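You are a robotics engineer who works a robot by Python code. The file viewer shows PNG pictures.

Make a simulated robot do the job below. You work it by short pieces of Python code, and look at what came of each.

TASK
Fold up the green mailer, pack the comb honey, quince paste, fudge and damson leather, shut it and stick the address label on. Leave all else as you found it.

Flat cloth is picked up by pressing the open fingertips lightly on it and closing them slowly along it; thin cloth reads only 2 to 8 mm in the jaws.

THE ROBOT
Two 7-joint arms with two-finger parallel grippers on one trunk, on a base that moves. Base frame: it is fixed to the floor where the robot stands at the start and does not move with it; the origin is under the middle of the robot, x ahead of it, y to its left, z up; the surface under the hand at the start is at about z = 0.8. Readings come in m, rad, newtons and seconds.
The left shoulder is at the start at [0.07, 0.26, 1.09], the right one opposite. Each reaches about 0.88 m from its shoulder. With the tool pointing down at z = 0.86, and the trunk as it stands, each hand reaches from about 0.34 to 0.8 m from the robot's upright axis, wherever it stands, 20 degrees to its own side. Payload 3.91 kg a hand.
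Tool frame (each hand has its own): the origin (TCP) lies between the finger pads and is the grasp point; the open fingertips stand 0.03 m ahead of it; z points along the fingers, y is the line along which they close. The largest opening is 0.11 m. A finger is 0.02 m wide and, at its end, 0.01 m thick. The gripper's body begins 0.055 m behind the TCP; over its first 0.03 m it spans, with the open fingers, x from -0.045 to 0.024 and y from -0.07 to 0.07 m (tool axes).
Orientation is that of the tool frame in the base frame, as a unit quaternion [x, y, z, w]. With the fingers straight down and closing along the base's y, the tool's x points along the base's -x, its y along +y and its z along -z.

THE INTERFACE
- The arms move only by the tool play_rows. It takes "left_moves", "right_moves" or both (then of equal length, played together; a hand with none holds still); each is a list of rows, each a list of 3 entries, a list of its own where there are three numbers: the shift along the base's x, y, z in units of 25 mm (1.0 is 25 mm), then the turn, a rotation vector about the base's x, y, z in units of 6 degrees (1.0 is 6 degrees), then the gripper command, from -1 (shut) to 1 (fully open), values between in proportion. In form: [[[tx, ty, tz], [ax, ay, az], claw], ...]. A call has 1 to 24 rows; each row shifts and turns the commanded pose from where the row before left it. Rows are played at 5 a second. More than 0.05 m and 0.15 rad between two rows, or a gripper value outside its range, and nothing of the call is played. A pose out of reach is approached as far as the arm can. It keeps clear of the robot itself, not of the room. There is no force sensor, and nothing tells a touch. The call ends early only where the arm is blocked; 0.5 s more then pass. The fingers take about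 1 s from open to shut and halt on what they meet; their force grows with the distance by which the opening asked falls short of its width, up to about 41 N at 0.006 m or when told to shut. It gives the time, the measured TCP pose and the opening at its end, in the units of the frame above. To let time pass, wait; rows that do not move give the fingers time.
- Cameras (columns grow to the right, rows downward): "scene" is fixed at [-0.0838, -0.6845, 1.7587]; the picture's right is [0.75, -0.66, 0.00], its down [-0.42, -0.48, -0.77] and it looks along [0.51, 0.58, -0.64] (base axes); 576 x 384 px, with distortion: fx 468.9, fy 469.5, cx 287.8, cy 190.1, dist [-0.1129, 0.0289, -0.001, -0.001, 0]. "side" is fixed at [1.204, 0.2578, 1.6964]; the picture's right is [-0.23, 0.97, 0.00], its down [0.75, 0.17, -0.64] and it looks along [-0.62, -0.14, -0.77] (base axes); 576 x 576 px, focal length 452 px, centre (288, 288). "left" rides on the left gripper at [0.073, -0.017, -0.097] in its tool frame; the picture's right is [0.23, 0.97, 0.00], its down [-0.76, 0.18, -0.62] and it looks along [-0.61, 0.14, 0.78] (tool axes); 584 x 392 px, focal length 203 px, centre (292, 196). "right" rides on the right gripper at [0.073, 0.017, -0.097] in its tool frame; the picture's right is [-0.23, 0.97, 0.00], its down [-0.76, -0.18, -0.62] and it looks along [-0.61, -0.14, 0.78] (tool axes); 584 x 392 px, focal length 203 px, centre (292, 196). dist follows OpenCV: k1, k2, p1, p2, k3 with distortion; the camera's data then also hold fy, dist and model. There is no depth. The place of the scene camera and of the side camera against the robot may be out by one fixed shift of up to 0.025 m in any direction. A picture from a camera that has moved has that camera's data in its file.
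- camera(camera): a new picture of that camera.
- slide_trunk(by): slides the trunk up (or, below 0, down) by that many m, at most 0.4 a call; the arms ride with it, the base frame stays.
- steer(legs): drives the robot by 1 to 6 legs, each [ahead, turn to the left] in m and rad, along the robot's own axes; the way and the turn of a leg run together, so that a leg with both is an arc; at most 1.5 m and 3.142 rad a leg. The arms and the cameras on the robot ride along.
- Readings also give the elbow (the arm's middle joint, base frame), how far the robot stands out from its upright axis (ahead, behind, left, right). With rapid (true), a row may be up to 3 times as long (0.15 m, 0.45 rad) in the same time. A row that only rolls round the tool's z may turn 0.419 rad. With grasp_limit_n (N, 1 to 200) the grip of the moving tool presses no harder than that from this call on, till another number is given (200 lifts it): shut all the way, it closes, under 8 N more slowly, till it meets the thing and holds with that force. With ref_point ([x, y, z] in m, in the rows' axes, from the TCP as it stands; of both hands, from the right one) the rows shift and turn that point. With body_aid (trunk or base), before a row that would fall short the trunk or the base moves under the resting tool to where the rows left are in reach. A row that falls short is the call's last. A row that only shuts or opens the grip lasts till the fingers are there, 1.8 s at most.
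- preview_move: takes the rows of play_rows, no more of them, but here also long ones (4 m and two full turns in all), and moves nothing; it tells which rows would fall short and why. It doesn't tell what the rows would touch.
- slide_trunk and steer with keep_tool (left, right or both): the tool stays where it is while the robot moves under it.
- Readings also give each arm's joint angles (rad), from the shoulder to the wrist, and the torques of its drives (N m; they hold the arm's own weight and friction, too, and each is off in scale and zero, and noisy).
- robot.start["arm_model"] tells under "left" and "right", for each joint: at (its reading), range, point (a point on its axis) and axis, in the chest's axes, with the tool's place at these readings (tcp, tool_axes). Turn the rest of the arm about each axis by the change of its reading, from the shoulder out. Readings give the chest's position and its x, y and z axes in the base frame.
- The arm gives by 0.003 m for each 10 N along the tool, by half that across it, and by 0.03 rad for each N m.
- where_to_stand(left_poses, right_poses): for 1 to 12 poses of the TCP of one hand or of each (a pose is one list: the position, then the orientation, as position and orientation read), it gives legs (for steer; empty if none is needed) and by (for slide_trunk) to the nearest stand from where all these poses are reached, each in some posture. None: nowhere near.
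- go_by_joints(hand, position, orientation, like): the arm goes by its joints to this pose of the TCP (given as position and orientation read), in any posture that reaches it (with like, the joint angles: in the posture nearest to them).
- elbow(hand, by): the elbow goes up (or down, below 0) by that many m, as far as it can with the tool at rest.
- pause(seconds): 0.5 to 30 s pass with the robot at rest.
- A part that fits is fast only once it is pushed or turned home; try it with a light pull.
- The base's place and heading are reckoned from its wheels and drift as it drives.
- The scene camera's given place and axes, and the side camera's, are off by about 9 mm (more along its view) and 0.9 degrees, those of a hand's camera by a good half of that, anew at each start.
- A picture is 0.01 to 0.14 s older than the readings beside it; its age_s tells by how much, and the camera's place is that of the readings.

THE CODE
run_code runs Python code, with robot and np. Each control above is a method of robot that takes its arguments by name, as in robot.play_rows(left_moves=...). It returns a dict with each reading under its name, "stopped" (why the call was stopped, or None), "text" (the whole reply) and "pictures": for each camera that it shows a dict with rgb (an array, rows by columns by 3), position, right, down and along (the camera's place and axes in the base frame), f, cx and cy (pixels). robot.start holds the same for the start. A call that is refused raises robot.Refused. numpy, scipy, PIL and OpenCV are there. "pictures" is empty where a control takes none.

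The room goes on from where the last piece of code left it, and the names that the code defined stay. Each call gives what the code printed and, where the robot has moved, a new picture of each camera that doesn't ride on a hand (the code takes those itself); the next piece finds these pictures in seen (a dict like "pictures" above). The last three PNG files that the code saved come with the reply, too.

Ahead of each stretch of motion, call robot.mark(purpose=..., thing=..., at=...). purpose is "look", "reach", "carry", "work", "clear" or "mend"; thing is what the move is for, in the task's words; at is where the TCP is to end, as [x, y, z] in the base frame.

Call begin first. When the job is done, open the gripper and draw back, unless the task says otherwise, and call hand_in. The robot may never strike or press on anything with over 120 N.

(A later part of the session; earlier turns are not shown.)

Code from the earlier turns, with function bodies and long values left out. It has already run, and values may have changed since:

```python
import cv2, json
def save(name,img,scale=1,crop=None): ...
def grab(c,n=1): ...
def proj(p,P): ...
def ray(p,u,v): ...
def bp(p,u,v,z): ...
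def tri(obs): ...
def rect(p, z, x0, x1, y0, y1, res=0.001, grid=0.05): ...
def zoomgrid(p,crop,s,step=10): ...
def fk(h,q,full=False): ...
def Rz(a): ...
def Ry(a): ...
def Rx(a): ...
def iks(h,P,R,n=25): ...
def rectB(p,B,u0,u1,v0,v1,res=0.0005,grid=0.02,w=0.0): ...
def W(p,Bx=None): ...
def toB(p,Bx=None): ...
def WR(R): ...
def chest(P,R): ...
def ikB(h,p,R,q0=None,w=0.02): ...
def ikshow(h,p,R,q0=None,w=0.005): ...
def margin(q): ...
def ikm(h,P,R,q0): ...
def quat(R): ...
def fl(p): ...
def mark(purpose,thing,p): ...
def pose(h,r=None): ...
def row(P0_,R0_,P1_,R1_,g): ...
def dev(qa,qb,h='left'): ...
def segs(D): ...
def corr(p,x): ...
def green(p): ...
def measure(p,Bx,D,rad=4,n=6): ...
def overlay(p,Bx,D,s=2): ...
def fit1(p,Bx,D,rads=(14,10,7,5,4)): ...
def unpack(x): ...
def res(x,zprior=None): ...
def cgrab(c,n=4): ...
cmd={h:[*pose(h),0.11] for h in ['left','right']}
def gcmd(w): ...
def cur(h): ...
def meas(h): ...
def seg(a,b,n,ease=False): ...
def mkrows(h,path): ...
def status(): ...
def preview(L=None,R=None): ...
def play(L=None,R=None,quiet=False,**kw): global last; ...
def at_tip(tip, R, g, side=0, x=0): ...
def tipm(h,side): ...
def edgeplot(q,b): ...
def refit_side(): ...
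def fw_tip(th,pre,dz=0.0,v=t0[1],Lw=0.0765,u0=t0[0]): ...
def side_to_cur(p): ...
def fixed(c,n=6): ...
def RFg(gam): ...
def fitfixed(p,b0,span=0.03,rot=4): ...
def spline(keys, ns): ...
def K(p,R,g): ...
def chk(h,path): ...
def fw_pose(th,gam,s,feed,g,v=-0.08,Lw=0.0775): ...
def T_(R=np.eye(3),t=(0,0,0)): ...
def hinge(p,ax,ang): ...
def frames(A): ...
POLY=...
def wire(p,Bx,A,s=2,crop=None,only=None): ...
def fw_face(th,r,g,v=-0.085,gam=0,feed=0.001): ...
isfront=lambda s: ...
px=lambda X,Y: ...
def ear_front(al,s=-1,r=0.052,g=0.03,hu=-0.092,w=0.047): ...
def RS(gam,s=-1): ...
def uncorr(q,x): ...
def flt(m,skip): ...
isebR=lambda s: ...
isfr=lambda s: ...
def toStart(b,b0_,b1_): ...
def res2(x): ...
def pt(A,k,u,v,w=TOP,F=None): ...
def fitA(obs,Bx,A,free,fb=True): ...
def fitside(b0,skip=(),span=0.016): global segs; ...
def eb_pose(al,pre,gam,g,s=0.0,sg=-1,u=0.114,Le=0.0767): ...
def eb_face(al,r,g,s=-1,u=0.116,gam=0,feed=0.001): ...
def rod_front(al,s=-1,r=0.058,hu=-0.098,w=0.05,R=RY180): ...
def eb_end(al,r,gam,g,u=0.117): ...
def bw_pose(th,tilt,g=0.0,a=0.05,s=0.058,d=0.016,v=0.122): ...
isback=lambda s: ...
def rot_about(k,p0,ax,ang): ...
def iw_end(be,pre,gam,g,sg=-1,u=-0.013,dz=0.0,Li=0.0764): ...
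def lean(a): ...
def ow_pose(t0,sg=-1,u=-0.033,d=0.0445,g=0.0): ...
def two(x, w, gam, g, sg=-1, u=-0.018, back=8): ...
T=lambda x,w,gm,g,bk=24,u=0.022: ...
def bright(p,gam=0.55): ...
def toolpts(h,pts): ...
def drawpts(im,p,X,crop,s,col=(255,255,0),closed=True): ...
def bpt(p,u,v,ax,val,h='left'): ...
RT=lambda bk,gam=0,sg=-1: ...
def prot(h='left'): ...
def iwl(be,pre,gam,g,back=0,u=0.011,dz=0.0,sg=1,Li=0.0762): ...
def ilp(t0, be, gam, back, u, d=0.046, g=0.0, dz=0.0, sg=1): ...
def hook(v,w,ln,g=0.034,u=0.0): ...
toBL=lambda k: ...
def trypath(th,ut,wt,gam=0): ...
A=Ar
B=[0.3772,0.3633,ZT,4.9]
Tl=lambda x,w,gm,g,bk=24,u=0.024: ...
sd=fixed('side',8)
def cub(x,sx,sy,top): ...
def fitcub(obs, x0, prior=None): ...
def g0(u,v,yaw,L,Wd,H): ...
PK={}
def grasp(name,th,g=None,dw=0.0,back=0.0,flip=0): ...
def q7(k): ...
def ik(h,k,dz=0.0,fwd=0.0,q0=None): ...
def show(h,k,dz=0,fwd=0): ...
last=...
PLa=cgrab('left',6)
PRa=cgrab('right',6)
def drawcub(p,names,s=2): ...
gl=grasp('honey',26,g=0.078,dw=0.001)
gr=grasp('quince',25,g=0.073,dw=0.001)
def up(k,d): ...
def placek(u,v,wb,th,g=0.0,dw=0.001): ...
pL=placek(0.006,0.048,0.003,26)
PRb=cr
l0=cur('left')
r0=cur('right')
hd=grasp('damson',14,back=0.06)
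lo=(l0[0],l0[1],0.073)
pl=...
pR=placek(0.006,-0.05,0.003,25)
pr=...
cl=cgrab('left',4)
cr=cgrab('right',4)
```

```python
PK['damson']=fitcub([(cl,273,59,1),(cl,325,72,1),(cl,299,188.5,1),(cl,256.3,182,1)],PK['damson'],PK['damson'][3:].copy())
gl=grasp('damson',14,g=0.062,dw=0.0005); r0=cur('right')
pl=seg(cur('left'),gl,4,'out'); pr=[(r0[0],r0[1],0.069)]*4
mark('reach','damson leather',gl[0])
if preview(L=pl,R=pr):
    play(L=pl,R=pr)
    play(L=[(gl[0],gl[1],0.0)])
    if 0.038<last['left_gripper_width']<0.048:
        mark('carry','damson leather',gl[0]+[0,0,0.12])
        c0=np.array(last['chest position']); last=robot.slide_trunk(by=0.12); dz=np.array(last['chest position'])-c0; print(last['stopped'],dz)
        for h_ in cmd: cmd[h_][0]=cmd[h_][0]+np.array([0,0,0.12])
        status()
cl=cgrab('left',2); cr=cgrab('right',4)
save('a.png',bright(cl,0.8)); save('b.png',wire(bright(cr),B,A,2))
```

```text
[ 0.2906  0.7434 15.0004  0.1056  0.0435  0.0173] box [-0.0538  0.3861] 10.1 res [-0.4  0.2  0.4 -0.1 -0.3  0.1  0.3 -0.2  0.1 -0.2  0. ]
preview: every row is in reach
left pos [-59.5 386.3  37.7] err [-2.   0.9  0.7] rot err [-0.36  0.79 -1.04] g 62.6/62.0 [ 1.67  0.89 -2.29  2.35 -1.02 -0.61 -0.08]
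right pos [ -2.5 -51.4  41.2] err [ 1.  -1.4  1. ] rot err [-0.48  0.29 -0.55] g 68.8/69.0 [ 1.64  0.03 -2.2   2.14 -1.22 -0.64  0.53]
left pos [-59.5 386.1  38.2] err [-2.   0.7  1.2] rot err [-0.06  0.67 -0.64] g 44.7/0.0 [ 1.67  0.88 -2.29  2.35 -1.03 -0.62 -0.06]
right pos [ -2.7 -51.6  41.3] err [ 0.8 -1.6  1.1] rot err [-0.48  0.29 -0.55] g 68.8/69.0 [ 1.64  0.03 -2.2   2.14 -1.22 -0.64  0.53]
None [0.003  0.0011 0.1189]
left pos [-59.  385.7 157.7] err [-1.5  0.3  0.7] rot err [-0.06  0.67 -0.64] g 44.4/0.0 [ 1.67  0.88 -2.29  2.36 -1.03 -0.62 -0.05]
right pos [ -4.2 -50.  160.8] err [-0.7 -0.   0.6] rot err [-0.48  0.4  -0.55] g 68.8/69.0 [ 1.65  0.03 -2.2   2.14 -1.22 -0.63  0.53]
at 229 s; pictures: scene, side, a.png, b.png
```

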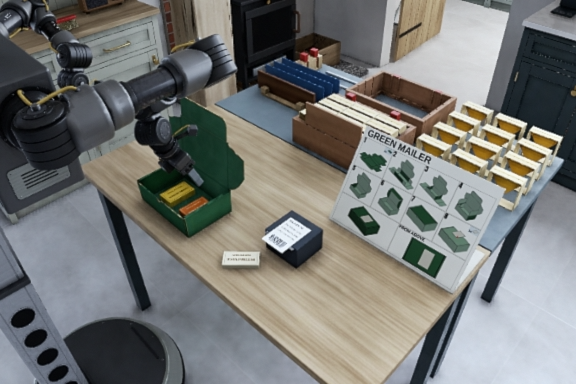

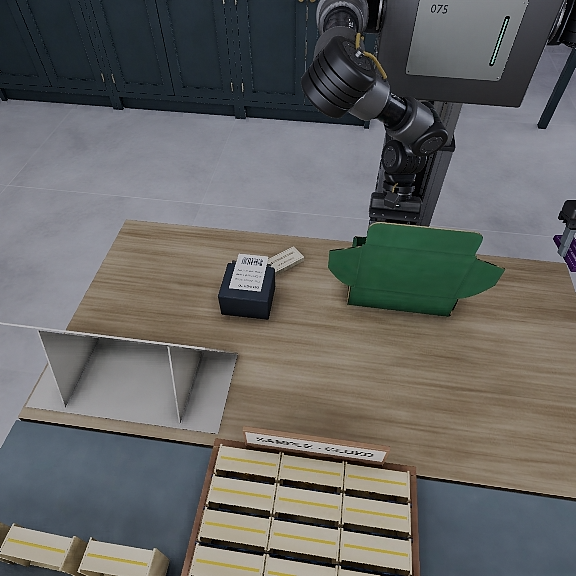

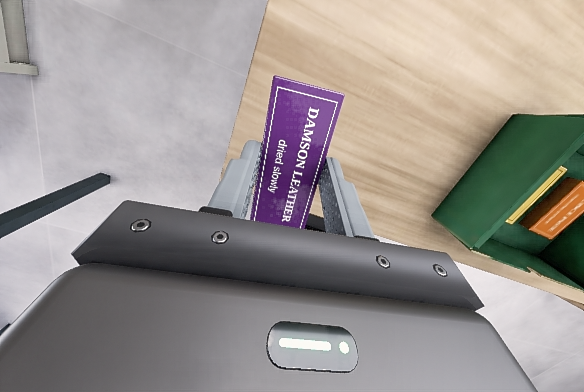

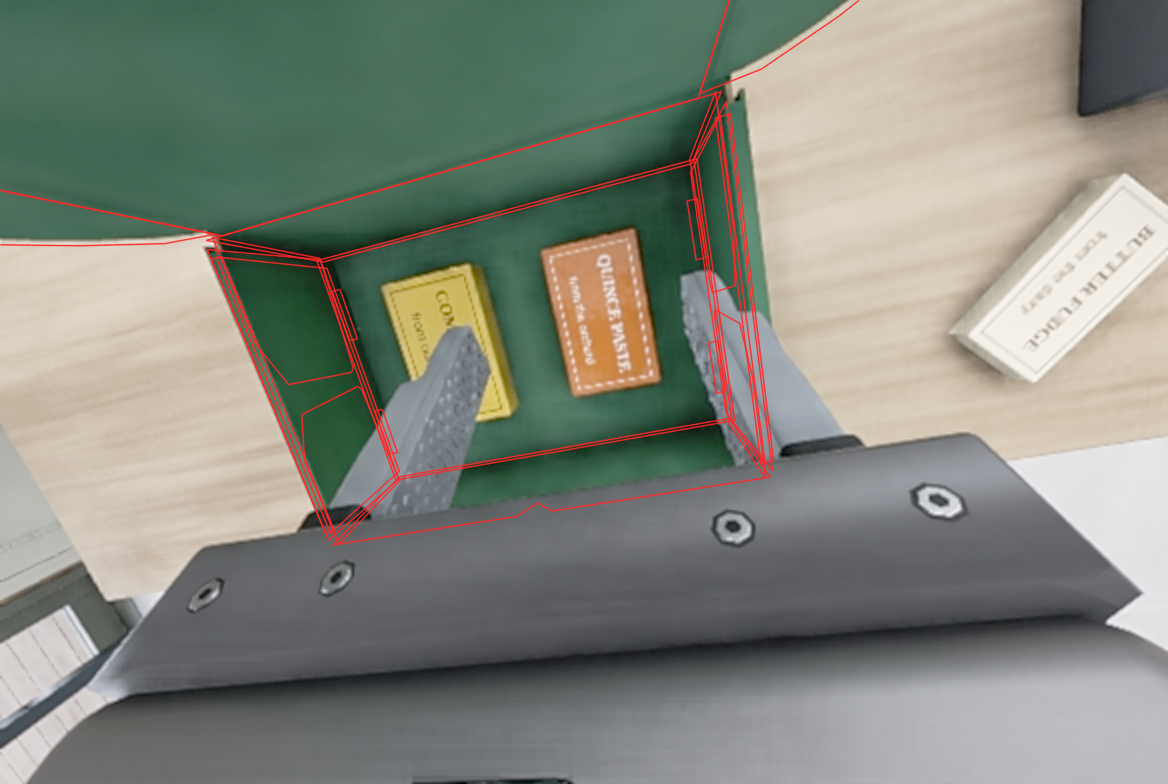

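```python
PK['fudge']=fitcub([(cr,562.5,87,1),(cr,516,191,1),(cr,479.5,168,1),(cr,475,165,0),(PRb,420.5,109,1),(PRb,456.5,136,1)],PK['fudge'],PK['fudge'][3:].copy())
r0=cur('right'); l0=cur('left')
hf=grasp('fudge',15,back=0.055,g=0.074)
pr=spline([r0,at_tip([-0.025,-0.2,0.118],Rz(-25)@RT(20),0.072),hf],[5,5])
pl=seg(l0,at_tip([-0.012,0.23,0.118],RT(14),0),10,True)
print(chk('right',pr),chk('left',pl))
if preview(L=pl,R=pr+[grasp('fudge',15)]):
    mark('reach','fudge',hf[0]); play(L=pl,R=pr)
cr=cgrab('right',4); save('a.png',drawcub(cr,['fudge']))
```

```text
[  0.3711   0.0527 -41.5397   0.0999   0.0491   0.0151] box [-0.0326 -0.3089] -46.4 res [-2.4 -0.3 -1.3  0.2  3.1 -0.6 -2.5  1.   1.5 -0.2  1.7 -0.3 -0.7 -0.3 -0.2]
(np.float64(0.03382467580722498), np.float64(5.097458380581098)) (np.float64(0.02370178762646154), np.float64(1.4948636424566777))
preview: every row is in reach
left pos [-20.1 229.9 149.5] err [-0.4 -0.1  0.5] rot err [-0.13  0.68 -0.76] g 44.4/0.0 [ 1.54  0.42 -2.06  2.21 -1.21 -0.54  0.18]
right pos [ -45.8 -296.8   91. ] err [-0.5 -1.3  1.4] rot err [-0.21  0.99 -0.37] g 73.8/74.0 [ 1.45  0.73 -2.2   2.1  -1.15 -0.63  0.59]
at 232 s; pictures: scene, side, a.png
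```

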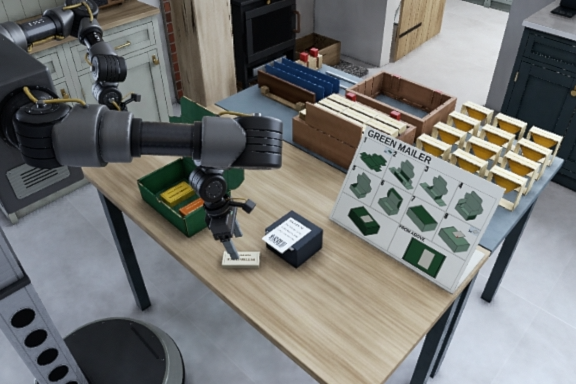

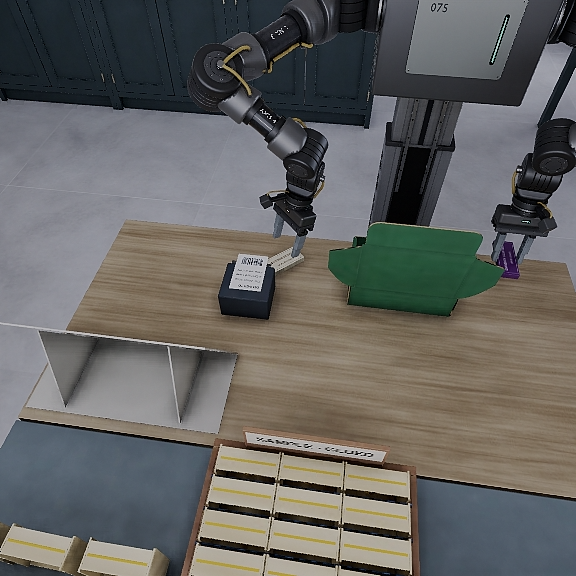

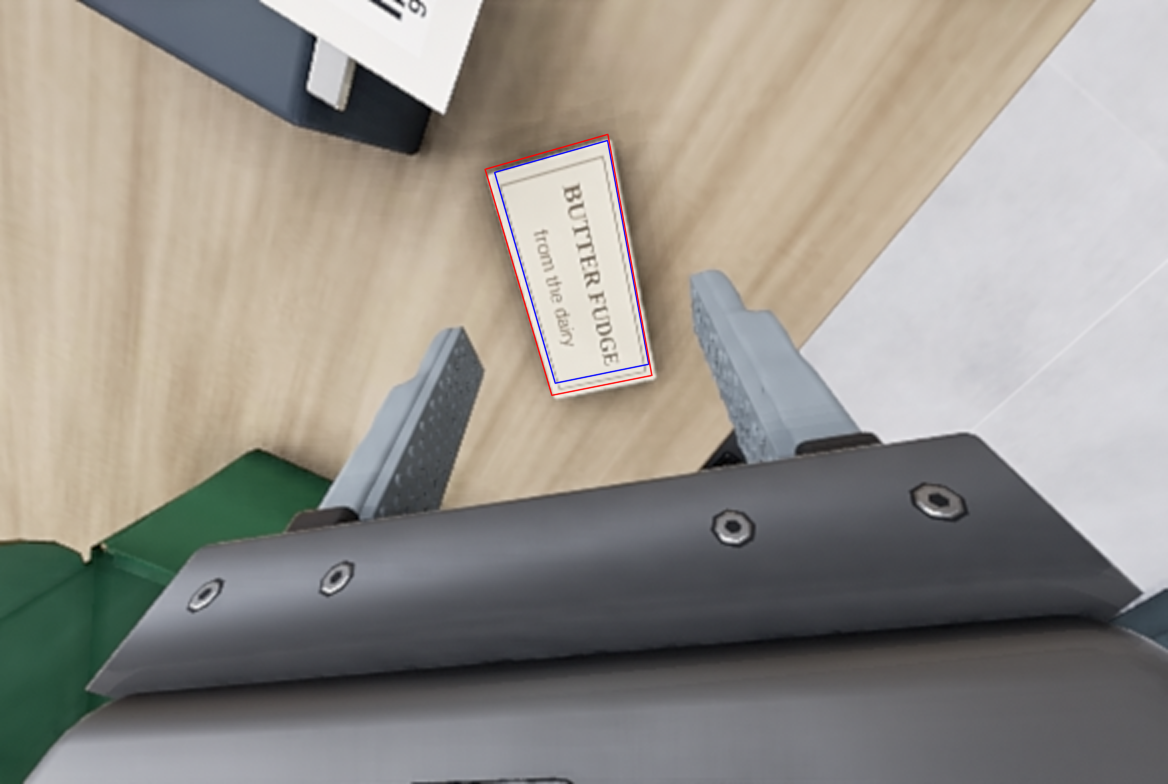

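```python
PRc=cr
PK['fudge']=fitcub([(cr,243.5,86.5,1),(cr,304,69,1),(cr,327,189.5,1),(cr,277.5,199.5,1)],PK['fudge'],PK['fudge'][3:].copy())
gr=grasp('fudge',15,g=0.068,dw=0.0)
play(R=seg(cur('right'),gr,4,'out'),quiet=True); play(R=[(gr[0],gr[1],0.0)])
if 0.045<last['right_gripper_width']<0.055:
    r0=cur('right'); pR=placek(0.004,-0.0505,0.021,15,dw=0.0)
    pr=spline([r0,(r0[0]+np.array([-0.012,0.014,0.04]),r0[1],0.0),at_tip([-0.03,-0.235,0.105],Rz(-28)@RT(15),0),at_tip([-0.002,-0.10,0.108],Rz(-4)@RT(15),0),at_tip([0.007,-0.053,0.075],RT(15),0),up(pR,0.012),pR],[2,3,4,2,2,2])
    print(chk('right',pr))
    if preview(R=pr):
        mark('carry','fudge',pR[0]); play(R=pr)
cr=cgrab('right',4); cl=cgrab('left',4); save('b.png',wire(bright(cr),B,A,2)); save('a.png',wire(bright(cl),B,A,2))
```

```text
[  0.3696   0.0535 -41.1303   0.1003   0.0489   0.0153] box [-0.034  -0.3081] -46.0 res [-0.1  0.3  0.2  0.  -0.  -0.3 -0.1 -0.1  0.4 -0.3  0.2]
left pos [-20.1 230.  149.5] err [-0.4 -0.   0.5] rot err [-0.13  0.68 -0.76] g 44.4/0.0 [ 1.54  0.42 -2.06  2.21 -1.21 -0.54  0.18]
right pos [ -36.7 -304.7   37.8] err [0.3 0.3 1.3] rot err [-0.11  0.83 -0.18] g 49.9/0.0 [ 1.33  0.74 -2.18  1.94 -0.99 -0.66  0.39]
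(np.float64(0.0366901994958495), np.float64(6.010103899548303))
preview: every row is in reach
left pos [-20.1 230.4 149.2] err [-0.4  0.4  0.2] rot err [-0.13  0.68 -0.76] g 44.4/0.0 [ 1.54  0.42 -2.06  2.21 -1.21 -0.54  0.18]
right pos [ -0.4 -48.8  58.5] err [-0.1  1.7  1. ] rot err [-0.81  0.32 -0.38] g 49.7/0.0 [ 1.35  0.16 -2.09  1.81 -1.11 -0.6   0.07]
at 240 s; pictures: scene, side, b.png, a.png
```

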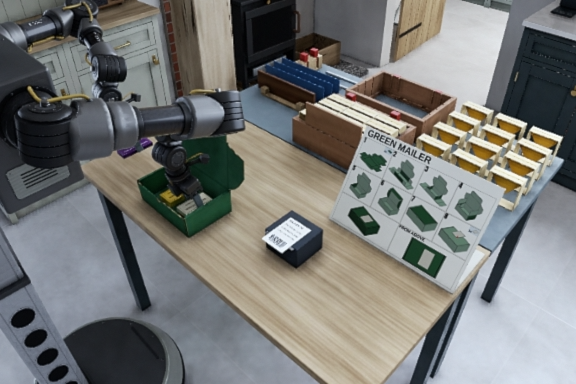

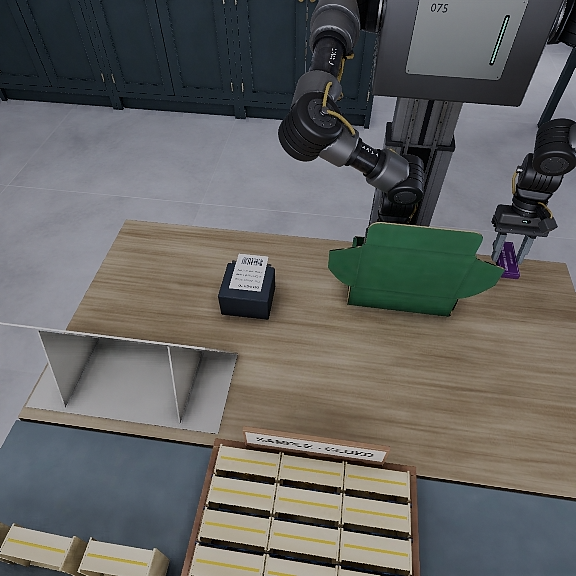

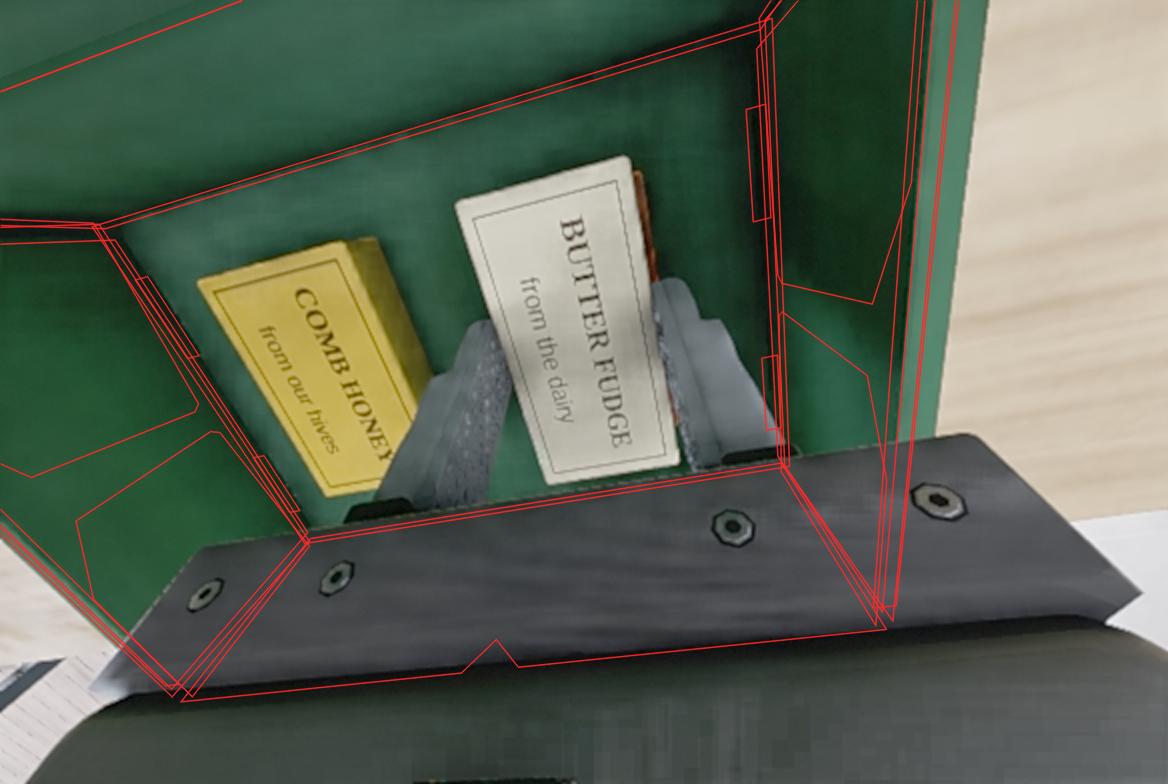

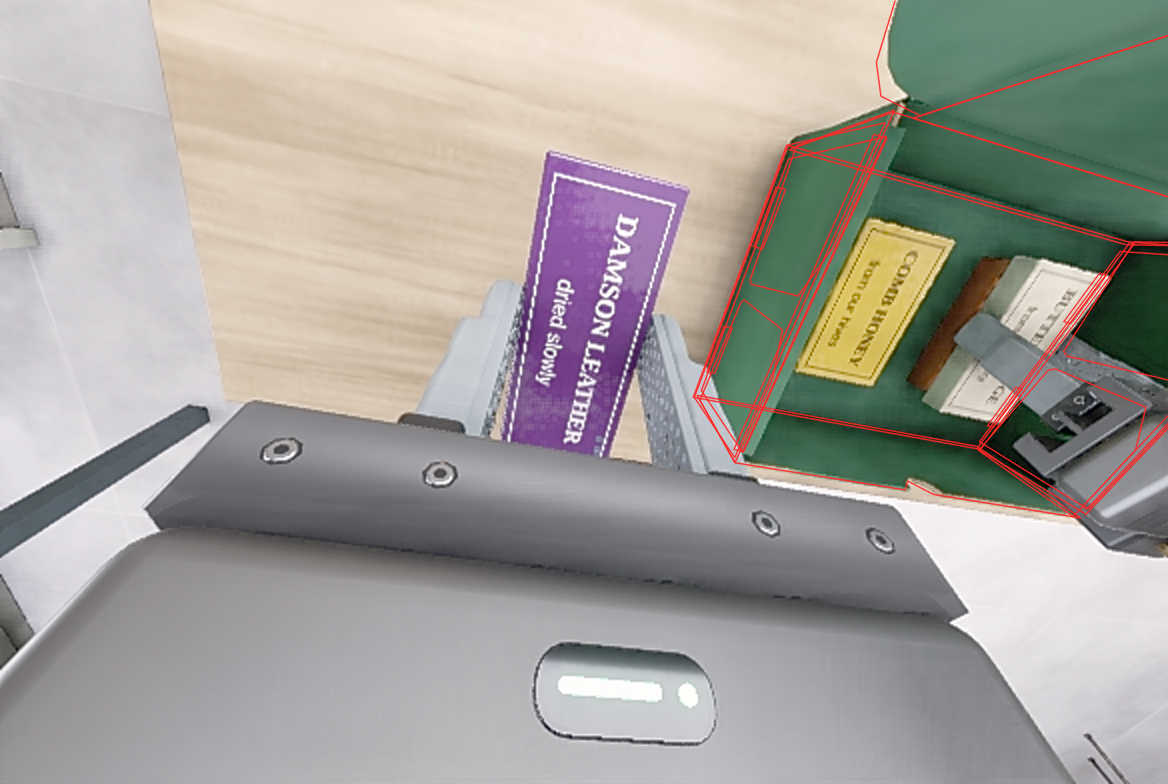

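```python
sd=fixed('side',10)
def rectF(p,F,u0,u1,v0,v1,res=0.0005,w=0.0,Bx=None):
    us=np.arange(u1,u0,-res); vs=np.arange(v1,v0,-res); U,V=np.meshgrid(us,vs,indexing='ij')
    P=np.stack([U,V,np.full_like(U,w)],-1)@F[:3,:3].T+F[:3,3]
    uv=proj(p,W(P,Bx)).astype(np.float32)
    im=cv2.remap(np.asarray(p['rgb']).astype(np.float32),uv[...,0]-0.5,uv[...,1]-0.5,cv2.INTER_CUBIC).clip(0,255).astype(np.uint8).copy()
    for k in ('b','lid','flap','wL','wR'):
        q=np.array([[(v1-b/1e3)/res,(u1-a/1e3)/res] for a,b in POLY[k]]); cv2.polylines(im,[q.astype(np.int32)],True,(255,0,0),1,cv2.LINE_AA)
    return im
save('a.png',zoomgrid(bright(sd,0.7),(320,212,520,325),7))
save('b.png',rectF(bright(sd,0.7),frames(A)['lid'],0.07,0.41,-0.21,0.21,0.0004))
```

```text
at 240 s; pictures: a.png, b.png
```

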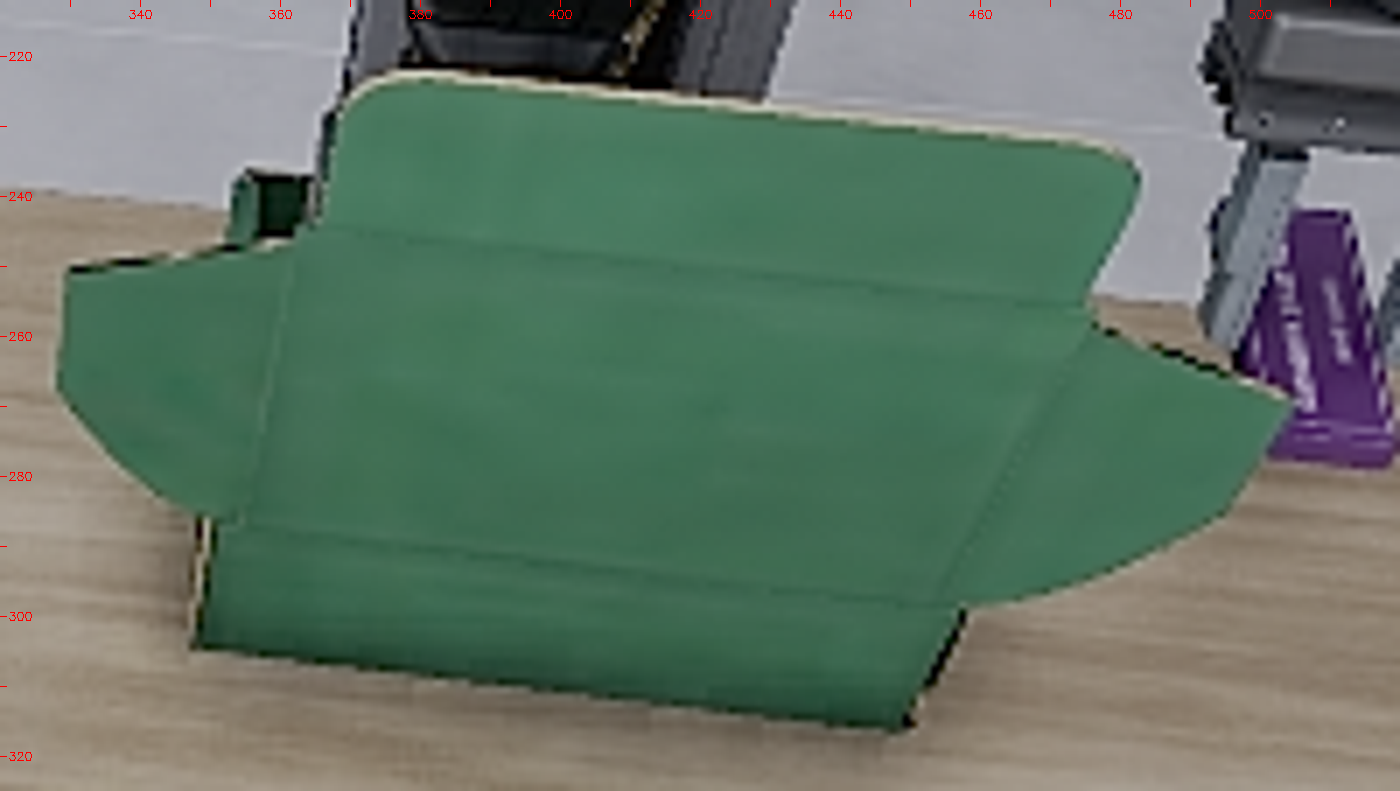

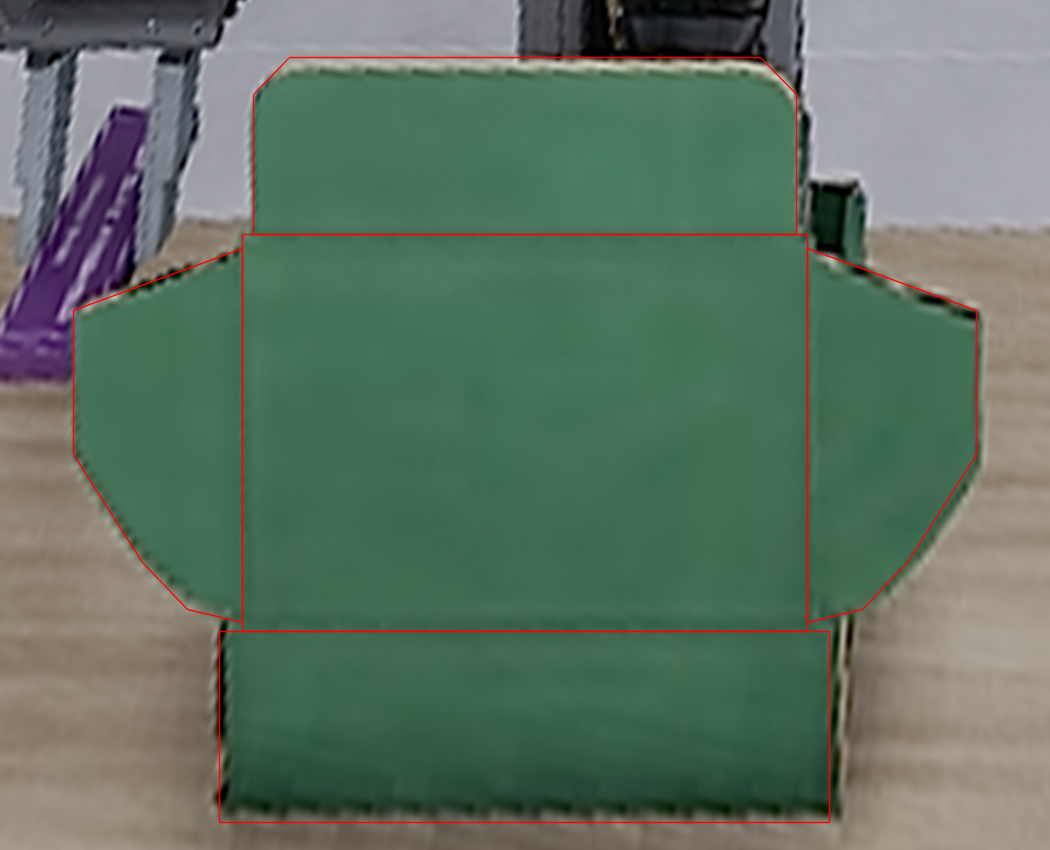

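```python
def mkA(lam,om=0,phi=0,b=None):
    a=dict(A); a['b']=A['b'] if b is None else b; a.update(lid=lam+90-a['b'],wL=om,wR=om,flap=phi); return a   # lam: lid's lean from upright
def wingk(sg,lam,om,g=0.0,back=0.0,th=12,s=0.108,d=0.038):
    F=frames(mkA(lam,om))['wL' if sg>0 else 'wR']; t=np.radians(th)
    z=np.array([-np.cos(t),-sg*np.sin(t),0]); x=np.array([np.sin(t),-sg*np.cos(t),0]); R=F[:3,:3]@np.column_stack([x,np.cross(z,x),z])
    tip=(F@np.array([0.1575+s,sg*(0.113+d),0.0015,1]))[:3]
    return at_tip(tip-back*R[:,2],R,g)
def flapk(lam,phi,g=0.0,back=0.0,df=0.03,ov=0.018,sg=1,cam=-1,tilt=0):
    F=frames(mkA(lam,90,phi))['flap']; t=np.radians(tilt)
    z=np.array([-np.sin(t),-sg*np.cos(t),0]); x=cam*np.array([np.cos(t),-sg*np.sin(t),0]); R=F[:3,:3]@np.column_stack([x,np.cross(z,x),z])
    tip=(F@np.array([0.316+df,sg*(0.1084-ov),0.0015,1]))[:3]
    return at_tip(tip-back*R[:,2],R,g)
L0_=A['b']-90
def trace(h,ks,fwd=0,dz=0):
    q=None
    for n,k in ks:
        q,e,er=ik(h,k,dz,fwd,q); print('  ',n,np.round(q,2),'e%.1f/%.1f m%.2f'%(e*1e3,np.degrees(er),margin(q)))
for hh,sg in (('left',1),('right',-1)):
    print(hh); trace(hh,[('hover',wingk(sg,L0_,0,back=0.05)),('pinch',wingk(sg,L0_,0)),('45',wingk(sg,L0_,45)),('90',wingk(sg,L0_,90)),('l20',wingk(sg,20,90)),('l38',wingk(sg,38,90)),('out',wingk(sg,38,90,back=0.04))])
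for cam in (-1,1):
    print('cam',cam); trace('left',[('a',flapk(38,0,cam=cam)),('b',flapk(38,50,cam=cam)),('c',flapk(45,97,cam=cam)),('d',flapk(72,97,cam=cam))])
print(np.round(flapk(38,0)[1],2),np.round(flapk(72,97)[1],2))
```

```text
left
   hover [ 1.8   0.36 -2.    1.65 -1.03  0.32 -1.8 ] e0.0/0.0 m0.44
   pinch [ 1.69  0.34 -1.98  1.61 -1.02  0.23 -1.83] e0.0/0.0 m0.45
   45 [ 1.71  0.32 -1.97  1.84 -1.04 -0.03 -0.84] e0.0/0.0 m0.43
   90 [ 1.78  0.11 -2.06  1.83 -1.09 -0.04  0.13] e0.0/0.0 m0.38
   l20 [ 1.77 -0.18 -2.28  2.19 -1.24 -0.64  0.83] e0.1/0.0 m0.22
   l38 [ 1.63 -0.4  -2.49  2.18 -1.47 -0.86  1.26] e17.1/8.6 m0.00
   out [ 1.71 -0.4  -2.4   2.31 -1.47 -0.78  1.31] e24.6/12.5 m0.00
right
   hover [ 1.82  0.54 -2.04  1.66 -1.05  0.35 -1.99] e0.0/0.0 m0.41
   pinch [ 1.7   0.52 -2.01  1.63 -1.04  0.25 -2.01] e0.0/0.0 m0.43
   45 [ 1.71  0.54 -1.98  1.89 -1.06 -0.02 -1.04] e0.0/0.0 m0.41
   90 [ 1.78  0.35 -2.08  1.95 -1.09 -0.1  -0.02] e0.0/0.0 m0.37
   l20 [ 1.76  0.07 -2.36  2.33 -1.19 -0.82  0.66] e0.1/0.0 m0.18
   l38 [ 1.61 -0.17 -2.57  2.32 -1.47 -1.06  1.19] e19.7/10.3 m0.00
   out [ 1.73 -0.38 -2.57  2.46 -1.47 -0.84  1.46] e24.7/13.2 m0.00
cam -1
   a [ 0.46  0.75 -0.92  1.89 -0.51  0.47  0.02] e0.0/0.0 m0.62
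   b [ 0.51  0.79 -1.11  1.87 -0.36  0.5  -0.87] e0.0/0.0 m0.64
   c [ 0.53  0.77 -1.23  1.77 -0.28  0.57 -1.86] e0.0/0.0 m0.74
   d [ 0.63  0.72 -1.64  1.61  0.08  0.68 -2.31] e0.0/0.0 m0.69
cam 1
   a [ 1.6  -0.13 -2.57  2.48 -1.47 -2.01 -0.22] e65.7/36.3 m0.00
   b [ 1.54 -0.13 -2.57  2.46 -1.47 -2.01 -1.15] e67.2/36.9 m0.00
   c [ 1.45 -0.12 -2.57  2.39 -1.47 -2.01 -2.13] e72.3/39.1 m0.00
   d [ 1.27 -0.11 -2.57  2.27 -1.47 -2.01 -2.7 ] e79.5/42.8 m0.00
[[ 0.62  0.79  0.  ]
 [ 0.    0.   -1.  ]
 [-0.79  0.62  0.  ]] [[ 0.19 -0.98  0.  ]
 [ 0.    0.   -1.  ]
 [ 0.98  0.19  0.  ]]
at 240 s; pictures: none, as the robot has not moved
```

```python
for th,fwd,dz in ((0,0,0),(5,0,0),(0,0,-0.1),(0,0,0.08),(12,-0.06,0),(12,-0.1,0),(5,-0.06,0),(12,-0.14,0)):
    print(th,fwd,dz)
    for hh,sg in (('left',1),('right',-1)):
        trace(hh,[('hov',wingk(sg,L0_,0,back=0.05,th=th)),('l38',wingk(sg,38,90,th=th)),('out',wingk(sg,38,90,back=0.04,th=th))],fwd,dz)
```

```text
0 0 0
   hov [ 1.88  0.16 -2.12  1.57 -1.09  0.38 -1.73] e0.0/0.0 m0.38
   l38 [ 1.68 -0.4  -2.44  2.21 -1.4  -0.76  1.21] e0.2/0.1 m0.00
   out [ 1.74 -0.4  -2.34  2.34 -1.47 -0.69  1.31] e4.3/2.2 m0.00
   hov [ 1.89  0.35 -2.16  1.64 -1.11  0.35 -1.89] e0.0/0.0 m0.36
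   l38 [ 1.63 -0.2  -2.57  2.37 -1.47 -1.    1.24] e1.0/0.5 m0.00
   out [ 1.73 -0.32 -2.57  2.51 -1.47 -0.92  1.42] e5.0/2.6 m0.00
5 0 0
   hov [ 1.85  0.25 -2.07  1.61 -1.06  0.35 -1.76] e0.0/0.0 m0.41
   l38 [ 0.52  0.34 -1.23  2.23 -0.4  -1.86 -1.49] e0.1/0.0 m0.15
   out [ 0.43  0.29 -1.15  2.35 -0.44 -2.   -1.57] e0.1/0.0 m0.01
   hov [ 1.87  0.43 -2.11  1.65 -1.08  0.34 -1.93] e0.0/0.0 m0.38
   l38 [ 0.36  0.58 -1.    2.36 -0.43 -1.68 -1.63] e0.1/0.0 m0.15
   out [ 0.29  0.54 -0.94  2.49 -0.38 -1.81 -1.75] e0.1/0.0 m0.02
0 0 -0.1
   hov [ 2.1   0.15 -2.14  1.59 -1.09  0.59 -1.72] e0.0/0.0 m0.38
   l38 [ 2.02 -0.38 -2.26  2.41 -1.29 -0.58  1.22] e0.2/0.1 m0.02
   out [ 2.11 -0.4  -2.14  2.51 -1.34 -0.48  1.33] e1.8/0.5 m0.00
   hov [ 2.12  0.33 -2.2   1.66 -1.12  0.55 -1.88] e0.0/0.0 m0.35
   l38 [ 2.09 -0.27 -2.57  2.51 -0.97 -0.8   1.  ] e11.0/2.1 m0.00
   out [ 2.29 -0.34 -2.57  2.51 -0.73 -0.61  0.9 ] e30.3/6.5 m0.00
0 0 0.08
   hov [ 1.69  0.15 -2.1   1.48 -1.09  0.24 -1.8 ] e0.0/0.0 m0.38
   l38 [ 0.53  0.37 -1.32  2.04 -0.5  -1.66 -1.31] e0.0/0.0 m0.34
   out [ 0.46  0.36 -1.26  2.17 -0.43 -1.79 -1.43] e0.0/0.0 m0.22
   hov [ 1.7   0.34 -2.12  1.55 -1.1   0.21 -1.95] e0.0/0.0 m0.37
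   l38 [ 0.51  0.61 -1.25  2.15 -0.61 -1.5  -1.24] e0.0/0.0 m0.36
   out [ 0.32  0.59 -1.04  2.29 -0.51 -1.62 -1.5 ] e0.1/0.0 m0.22
12 -0.06 0
   hov [ 1.79  0.26 -2.06  1.34 -1.03  0.46 -1.97] e0.0/0.0 m0.44
   l38 [ 0.72  0.37 -1.37  2.1  -0.52 -1.73 -1.24] e0.0/0.0 m0.28
   out [ 0.64  0.35 -1.3   2.22 -0.49 -1.86 -1.35] e0.1/0.0 m0.15
   hov [ 1.81  0.41 -2.11  1.35 -1.05  0.49 -2.15] e0.0/0.0 m0.42
   l38 [ 0.73  0.62 -1.32  2.22 -0.65 -1.57 -1.13] e0.0/0.0 m0.30
   out [ 0.52  0.6  -1.1   2.35 -0.59 -1.68 -1.37] e0.1/0.0 m0.16
12 -0.1 0
   hov [ 1.77  0.16 -2.14  1.08 -1.02  0.6  -2.09] e0.0/0.0 m0.43
   l38 [ 0.75  0.37 -1.32  2.   -0.51 -1.63 -1.28] e0.0/0.0 m0.38
   out [ 0.68  0.36 -1.27  2.13 -0.43 -1.76 -1.42] e0.0/0.0 m0.25
   hov [ 1.79  0.3  -2.19  1.1  -1.03  0.63 -2.25] e0.0/0.0 m0.37
   l38 [ 0.78  0.62 -1.32  2.11 -0.62 -1.47 -1.17] e0.0/0.0 m0.40
   out [ 0.55  0.59 -1.06  2.26 -0.53 -1.58 -1.47] e0.0/0.0 m0.26
5 -0.06 0
   hov [ 1.82  0.15 -2.13  1.29 -1.07  0.49 -1.95] e0.0/0.0 m0.40
   l38 [ 1.65 -0.27 -2.41  2.06 -1.36 -0.84  0.96] e0.1/0.1 m0.10
   out [ 1.75 -0.4  -2.44  2.2  -1.41 -0.77  1.21] e0.2/0.1 m0.00
   hov [ 1.84  0.31 -2.17  1.34 -1.08  0.48 -2.1 ] e0.0/0.0 m0.38
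   l38 [ 1.64 -0.02 -2.49  2.2  -1.31 -1.05  0.83] e0.2/0.1 m0.08
   out [ 1.71 -0.2  -2.57  2.36 -1.47 -1.    1.23] e1.1/0.6 m0.00
12 -0.14 0
   hov [ 1.74  0.01 -2.33  0.77 -0.95  0.84 -2.16] e0.1/0.0 m0.23
   l38 [ 0.8   0.35 -1.28  1.89 -0.55 -1.53 -1.29] e0.0/0.0 m0.48
   out [ 0.7   0.35 -1.2   2.03 -0.44 -1.66 -1.47] e0.0/0.0 m0.35
   hov [ 1.76  0.14 -2.38  0.79 -0.96  0.87 -2.32] e0.1/0.0 m0.18
   l38 [ 0.84  0.6  -1.32  2.   -0.58 -1.37 -1.21] e0.0/0.0 m0.51
   out [ 0.55  0.55 -0.95  2.15 -0.58 -1.5  -1.52] e0.0/0.0 m0.37
at 240 s; pictures: none, as the robot has not moved
```

```python
def wingseq(sg,th,lam,s=0.113):
    return [wingk(sg,L0_,0,0.03,0.05,th,s),wingk(sg,L0_,0,0.03,0,th,s)]+[wingk(sg,L0_,o,0.03,0,th,s) for o in (30,60,90)]+[wingk(sg,l,90,0.03,0,th,s) for l in (10,20,28,lam)]+[wingk(sg,lam,90,0.03,0.03,th,s)]
for th,lam in ((12,38),(6,36),(3,35),(0,35)):
    print(th,lam)
    preview(L=[at_tip([0.0,0.19,0.2],Rz(-45)@RT(10),0.03)]+wingseq(1,th,lam),R=[at_tip([0.0,-0.17,0.2],Rz(45)@RT(10),0.03)]+wingseq(-1,th,lam))
```

```text
12 38
preview: left hand would fall short: row 10, 11 (row 10: joint 2, 5 at its end (1 is at the shoulder); short by 0.025 m and 0.157 rad; another posture of the arm reaches the last pose; with body_aid the robot looks for a place from which the rows are in reach)
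right hand would fall short: row 10, 11 (row 10: joint 3, 5 at its end (1 is at the shoulder); short by 0.029 m and 0.192 rad; another posture of the arm reaches the last pose; with body_aid the robot looks for a place from which the rows are in reach)
6 36
preview: left hand would fall short: row 10, 11 (row 10: joint 2, 5 at its end (1 is at the shoulder); short by 0.006 m and 0.035 rad; another posture of the arm reaches the last pose; with body_aid the robot looks for a place from which the rows are in reach)
right hand would fall short: row 10, 11 (row 10: joint 3, 5 at its end (1 is at the shoulder); short by 0.01 m and 0.07 rad; another posture of the arm reaches the last pose; with body_aid the robot looks for a place from which the rows are in reach)
3 35
preview: left hand would fall short: row 11 (row 11: joint 2, 5 at its end (1 is at the shoulder); short by 0.011 m and 0.0 rad; another posture of the arm reaches the last pose; with body_aid the robot looks for a place from which the rows are in reach)
right hand would fall short: row 11 (row 11: joint 3, 5 at its end (1 is at the shoulder); short by 0.031 m and 0.0 rad; another posture of the arm reaches the last pose; with body_aid the robot looks for a place from which the rows are in reach)
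0 35
preview: every row is in reach
at 240 s; pictures: scene, side
```

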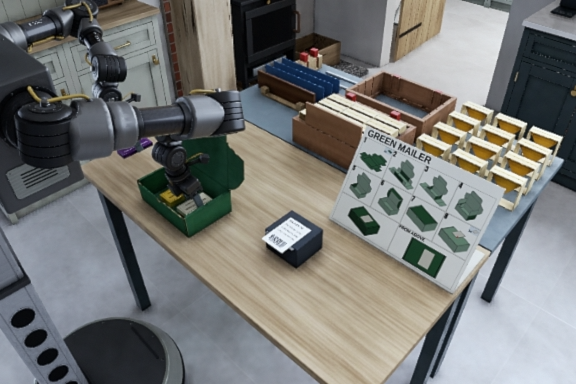

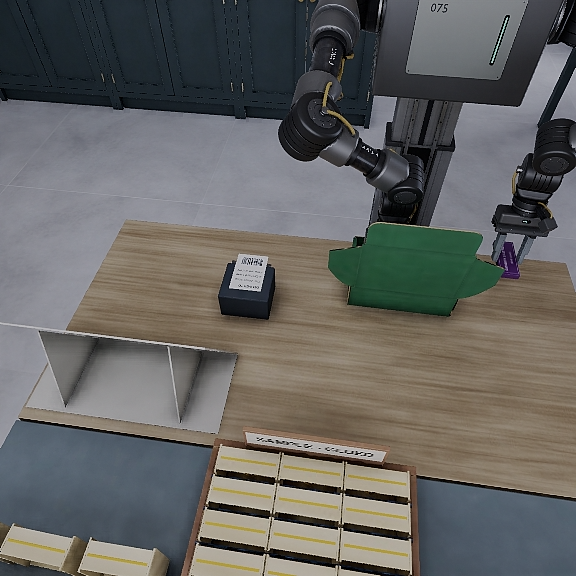

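```python
TH=4; SP=0.115
r0=cur('right'); l0=cur('left'); ro=(r0[0],r0[1],0.064)
hr=wingk(-1,L0_,0,0.03,0.045,TH,SP)
pr=[ro,ro]+spline([ro,at_tip([0.002,-0.056,0.085],RT(15),0.062),at_tip([-0.005,-0.135,0.175],Rz(32)@RT(10),0.045),at_tip([0.04,-0.16,0.238],Rx(3)@Rz(68)@RT(2),0.035),hr],[2,5,5,4])
pL=placek(0.003,0.049,0.0246,14,dw=0.0003)
pl=[l0]*5+spline([l0,at_tip([0.002,0.11,0.11],RT(14),0),at_tip([0.006,0.054,0.085],RT(14),0),up(pL,0.012),pL],[4,3,3,3])
print(chk('right',pr),chk('left',pl),len(pl),len(pr))
if preview(L=pl,R=pr):
    mark('carry','damson leather',pL[0]); play(L=pl,R=pr)
cr=cgrab('right',4); cl=cgrab('left',4); save('b.png',wire(bright(cr),B,A,2)); save('a.png',wire(bright(cl),B,A,2))
```

```text
(np.float64(0.03176477287373847), np.float64(7.291626075137504)) (np.float64(0.03529355127708568), np.float64(8.247538300096152e-16)) 18 18
preview: every row is in reach
left pos [-1.2 50.4 62.4] err [-0.5  1.4  1. ] rot err [-0.02  0.68 -0.75] g 44.4/0.0 [ 1.35 -0.08 -2.08  1.63 -1.13 -0.48  0.14]
right pos [ 101.7 -154.3  269.6] err [-0.4  2.   0.6] rot err [-0.51 -0.5  -0.28] g 29.8/30.0 [ 1.84  0.43 -2.03  1.66 -1.17  0.3  -1.93]
at 244 s; pictures: scene, side, b.png, a.png
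```

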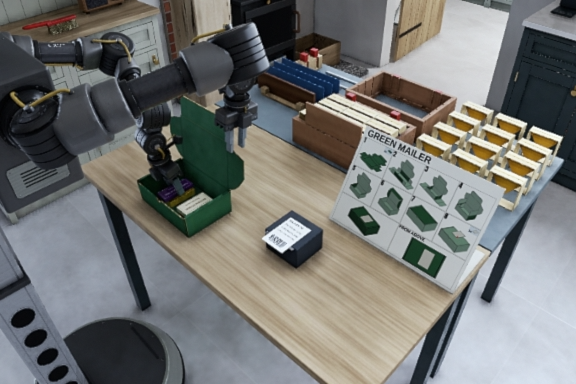

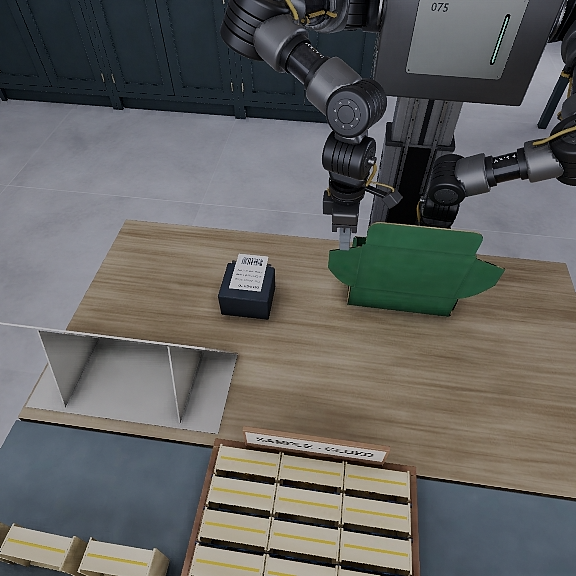

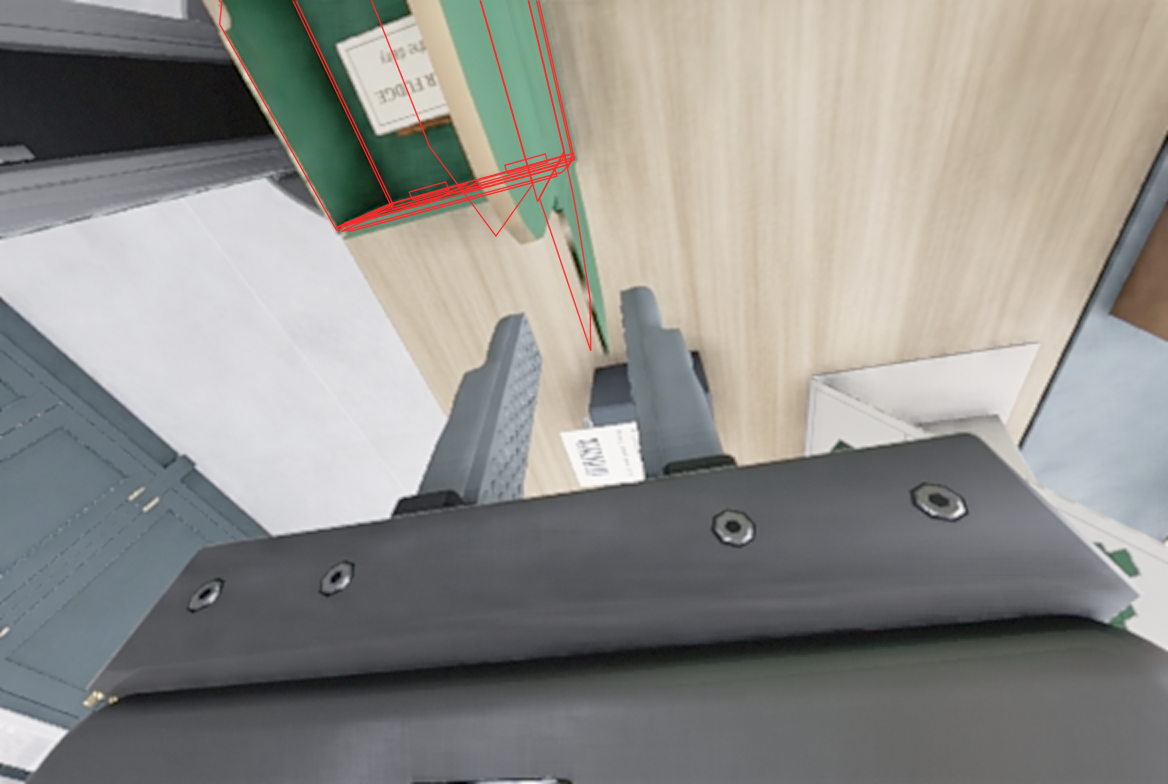

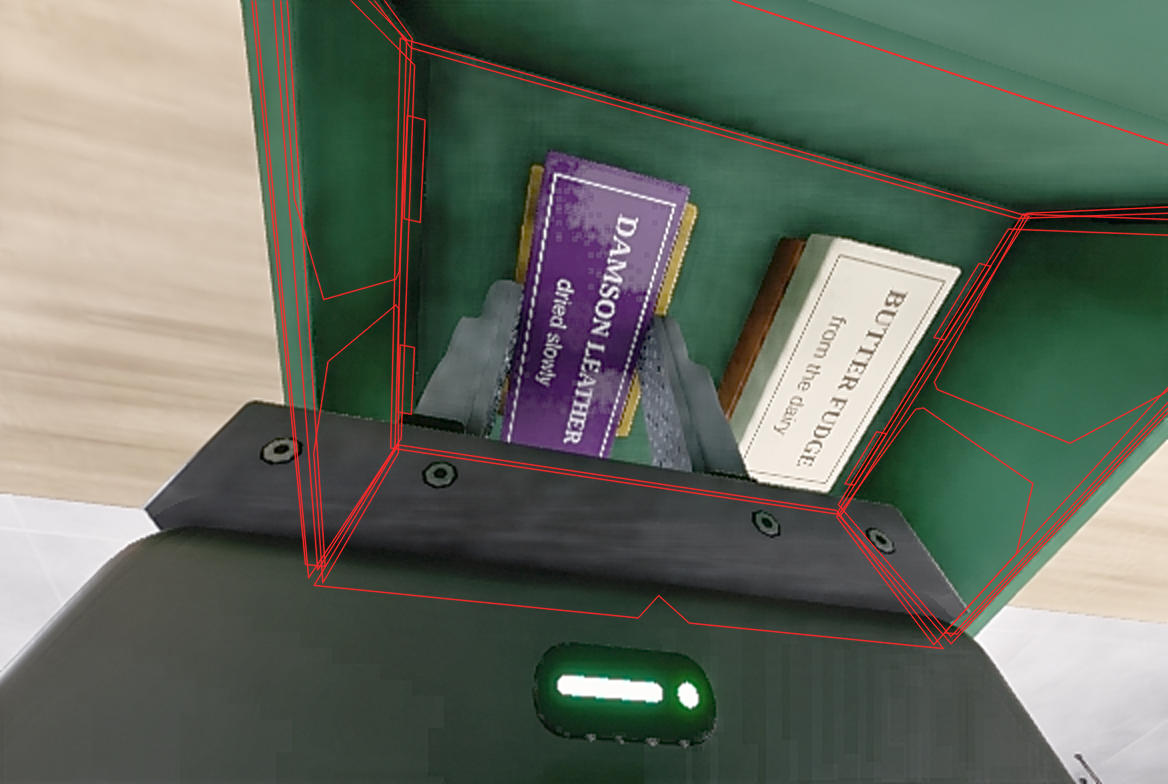

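```python
l0=cur('left'); lo=(l0[0],l0[1],0.06)
hl=wingk(1,L0_,0,0.03,0.045,TH,SP); hl=(hl[0]+np.array([0.003,0,0]),hl[1],hl[2])
pl=[lo,lo]+spline([lo,at_tip([0.002,0.055,0.085],RT(14),0.058),at_tip([-0.005,0.135,0.175],Rz(-32)@RT(10),0.045),at_tip([0.04,0.16,0.238],Rx(-3)@Rz(-68)@RT(2),0.035),hl],[2,5,5,4])
print(chk('left',pl))
if preview(L=pl):
    mark('reach','left wing of the green mailer',hl[0]); play(L=pl)
cr=cgrab('right',6); cl=cgrab('left',6)
save('a.png',wire(bright(cl),B,A,2)); save('b.png',np.hstack([zoomgrid(bright(cl,0.6),(240,0,440,200),4),zoomgrid(bright(cr,0.6),(140,0,340,200),4)]))
```

```text
(np.float64(0.029432584324836517), np.float64(7.291626075137507))
preview: every row is in reach
left pos [103.9 155.8 270.9] err [-1.2 -0.6  1.9] rot err [ 0.77  0.48 -0.96] g 29.8/30.0 [ 1.82  0.23 -2.    1.57 -1.16  0.34 -1.8 ]
right pos [ 102.  -154.8  269.6] err [-0.1  1.6  0.6] rot err [-0.42 -0.59  0.04] g 29.8/30.0 [ 1.84  0.43 -2.03  1.66 -1.17  0.3  -1.93]
at 248 s; pictures: scene, side, a.png, b.png
```

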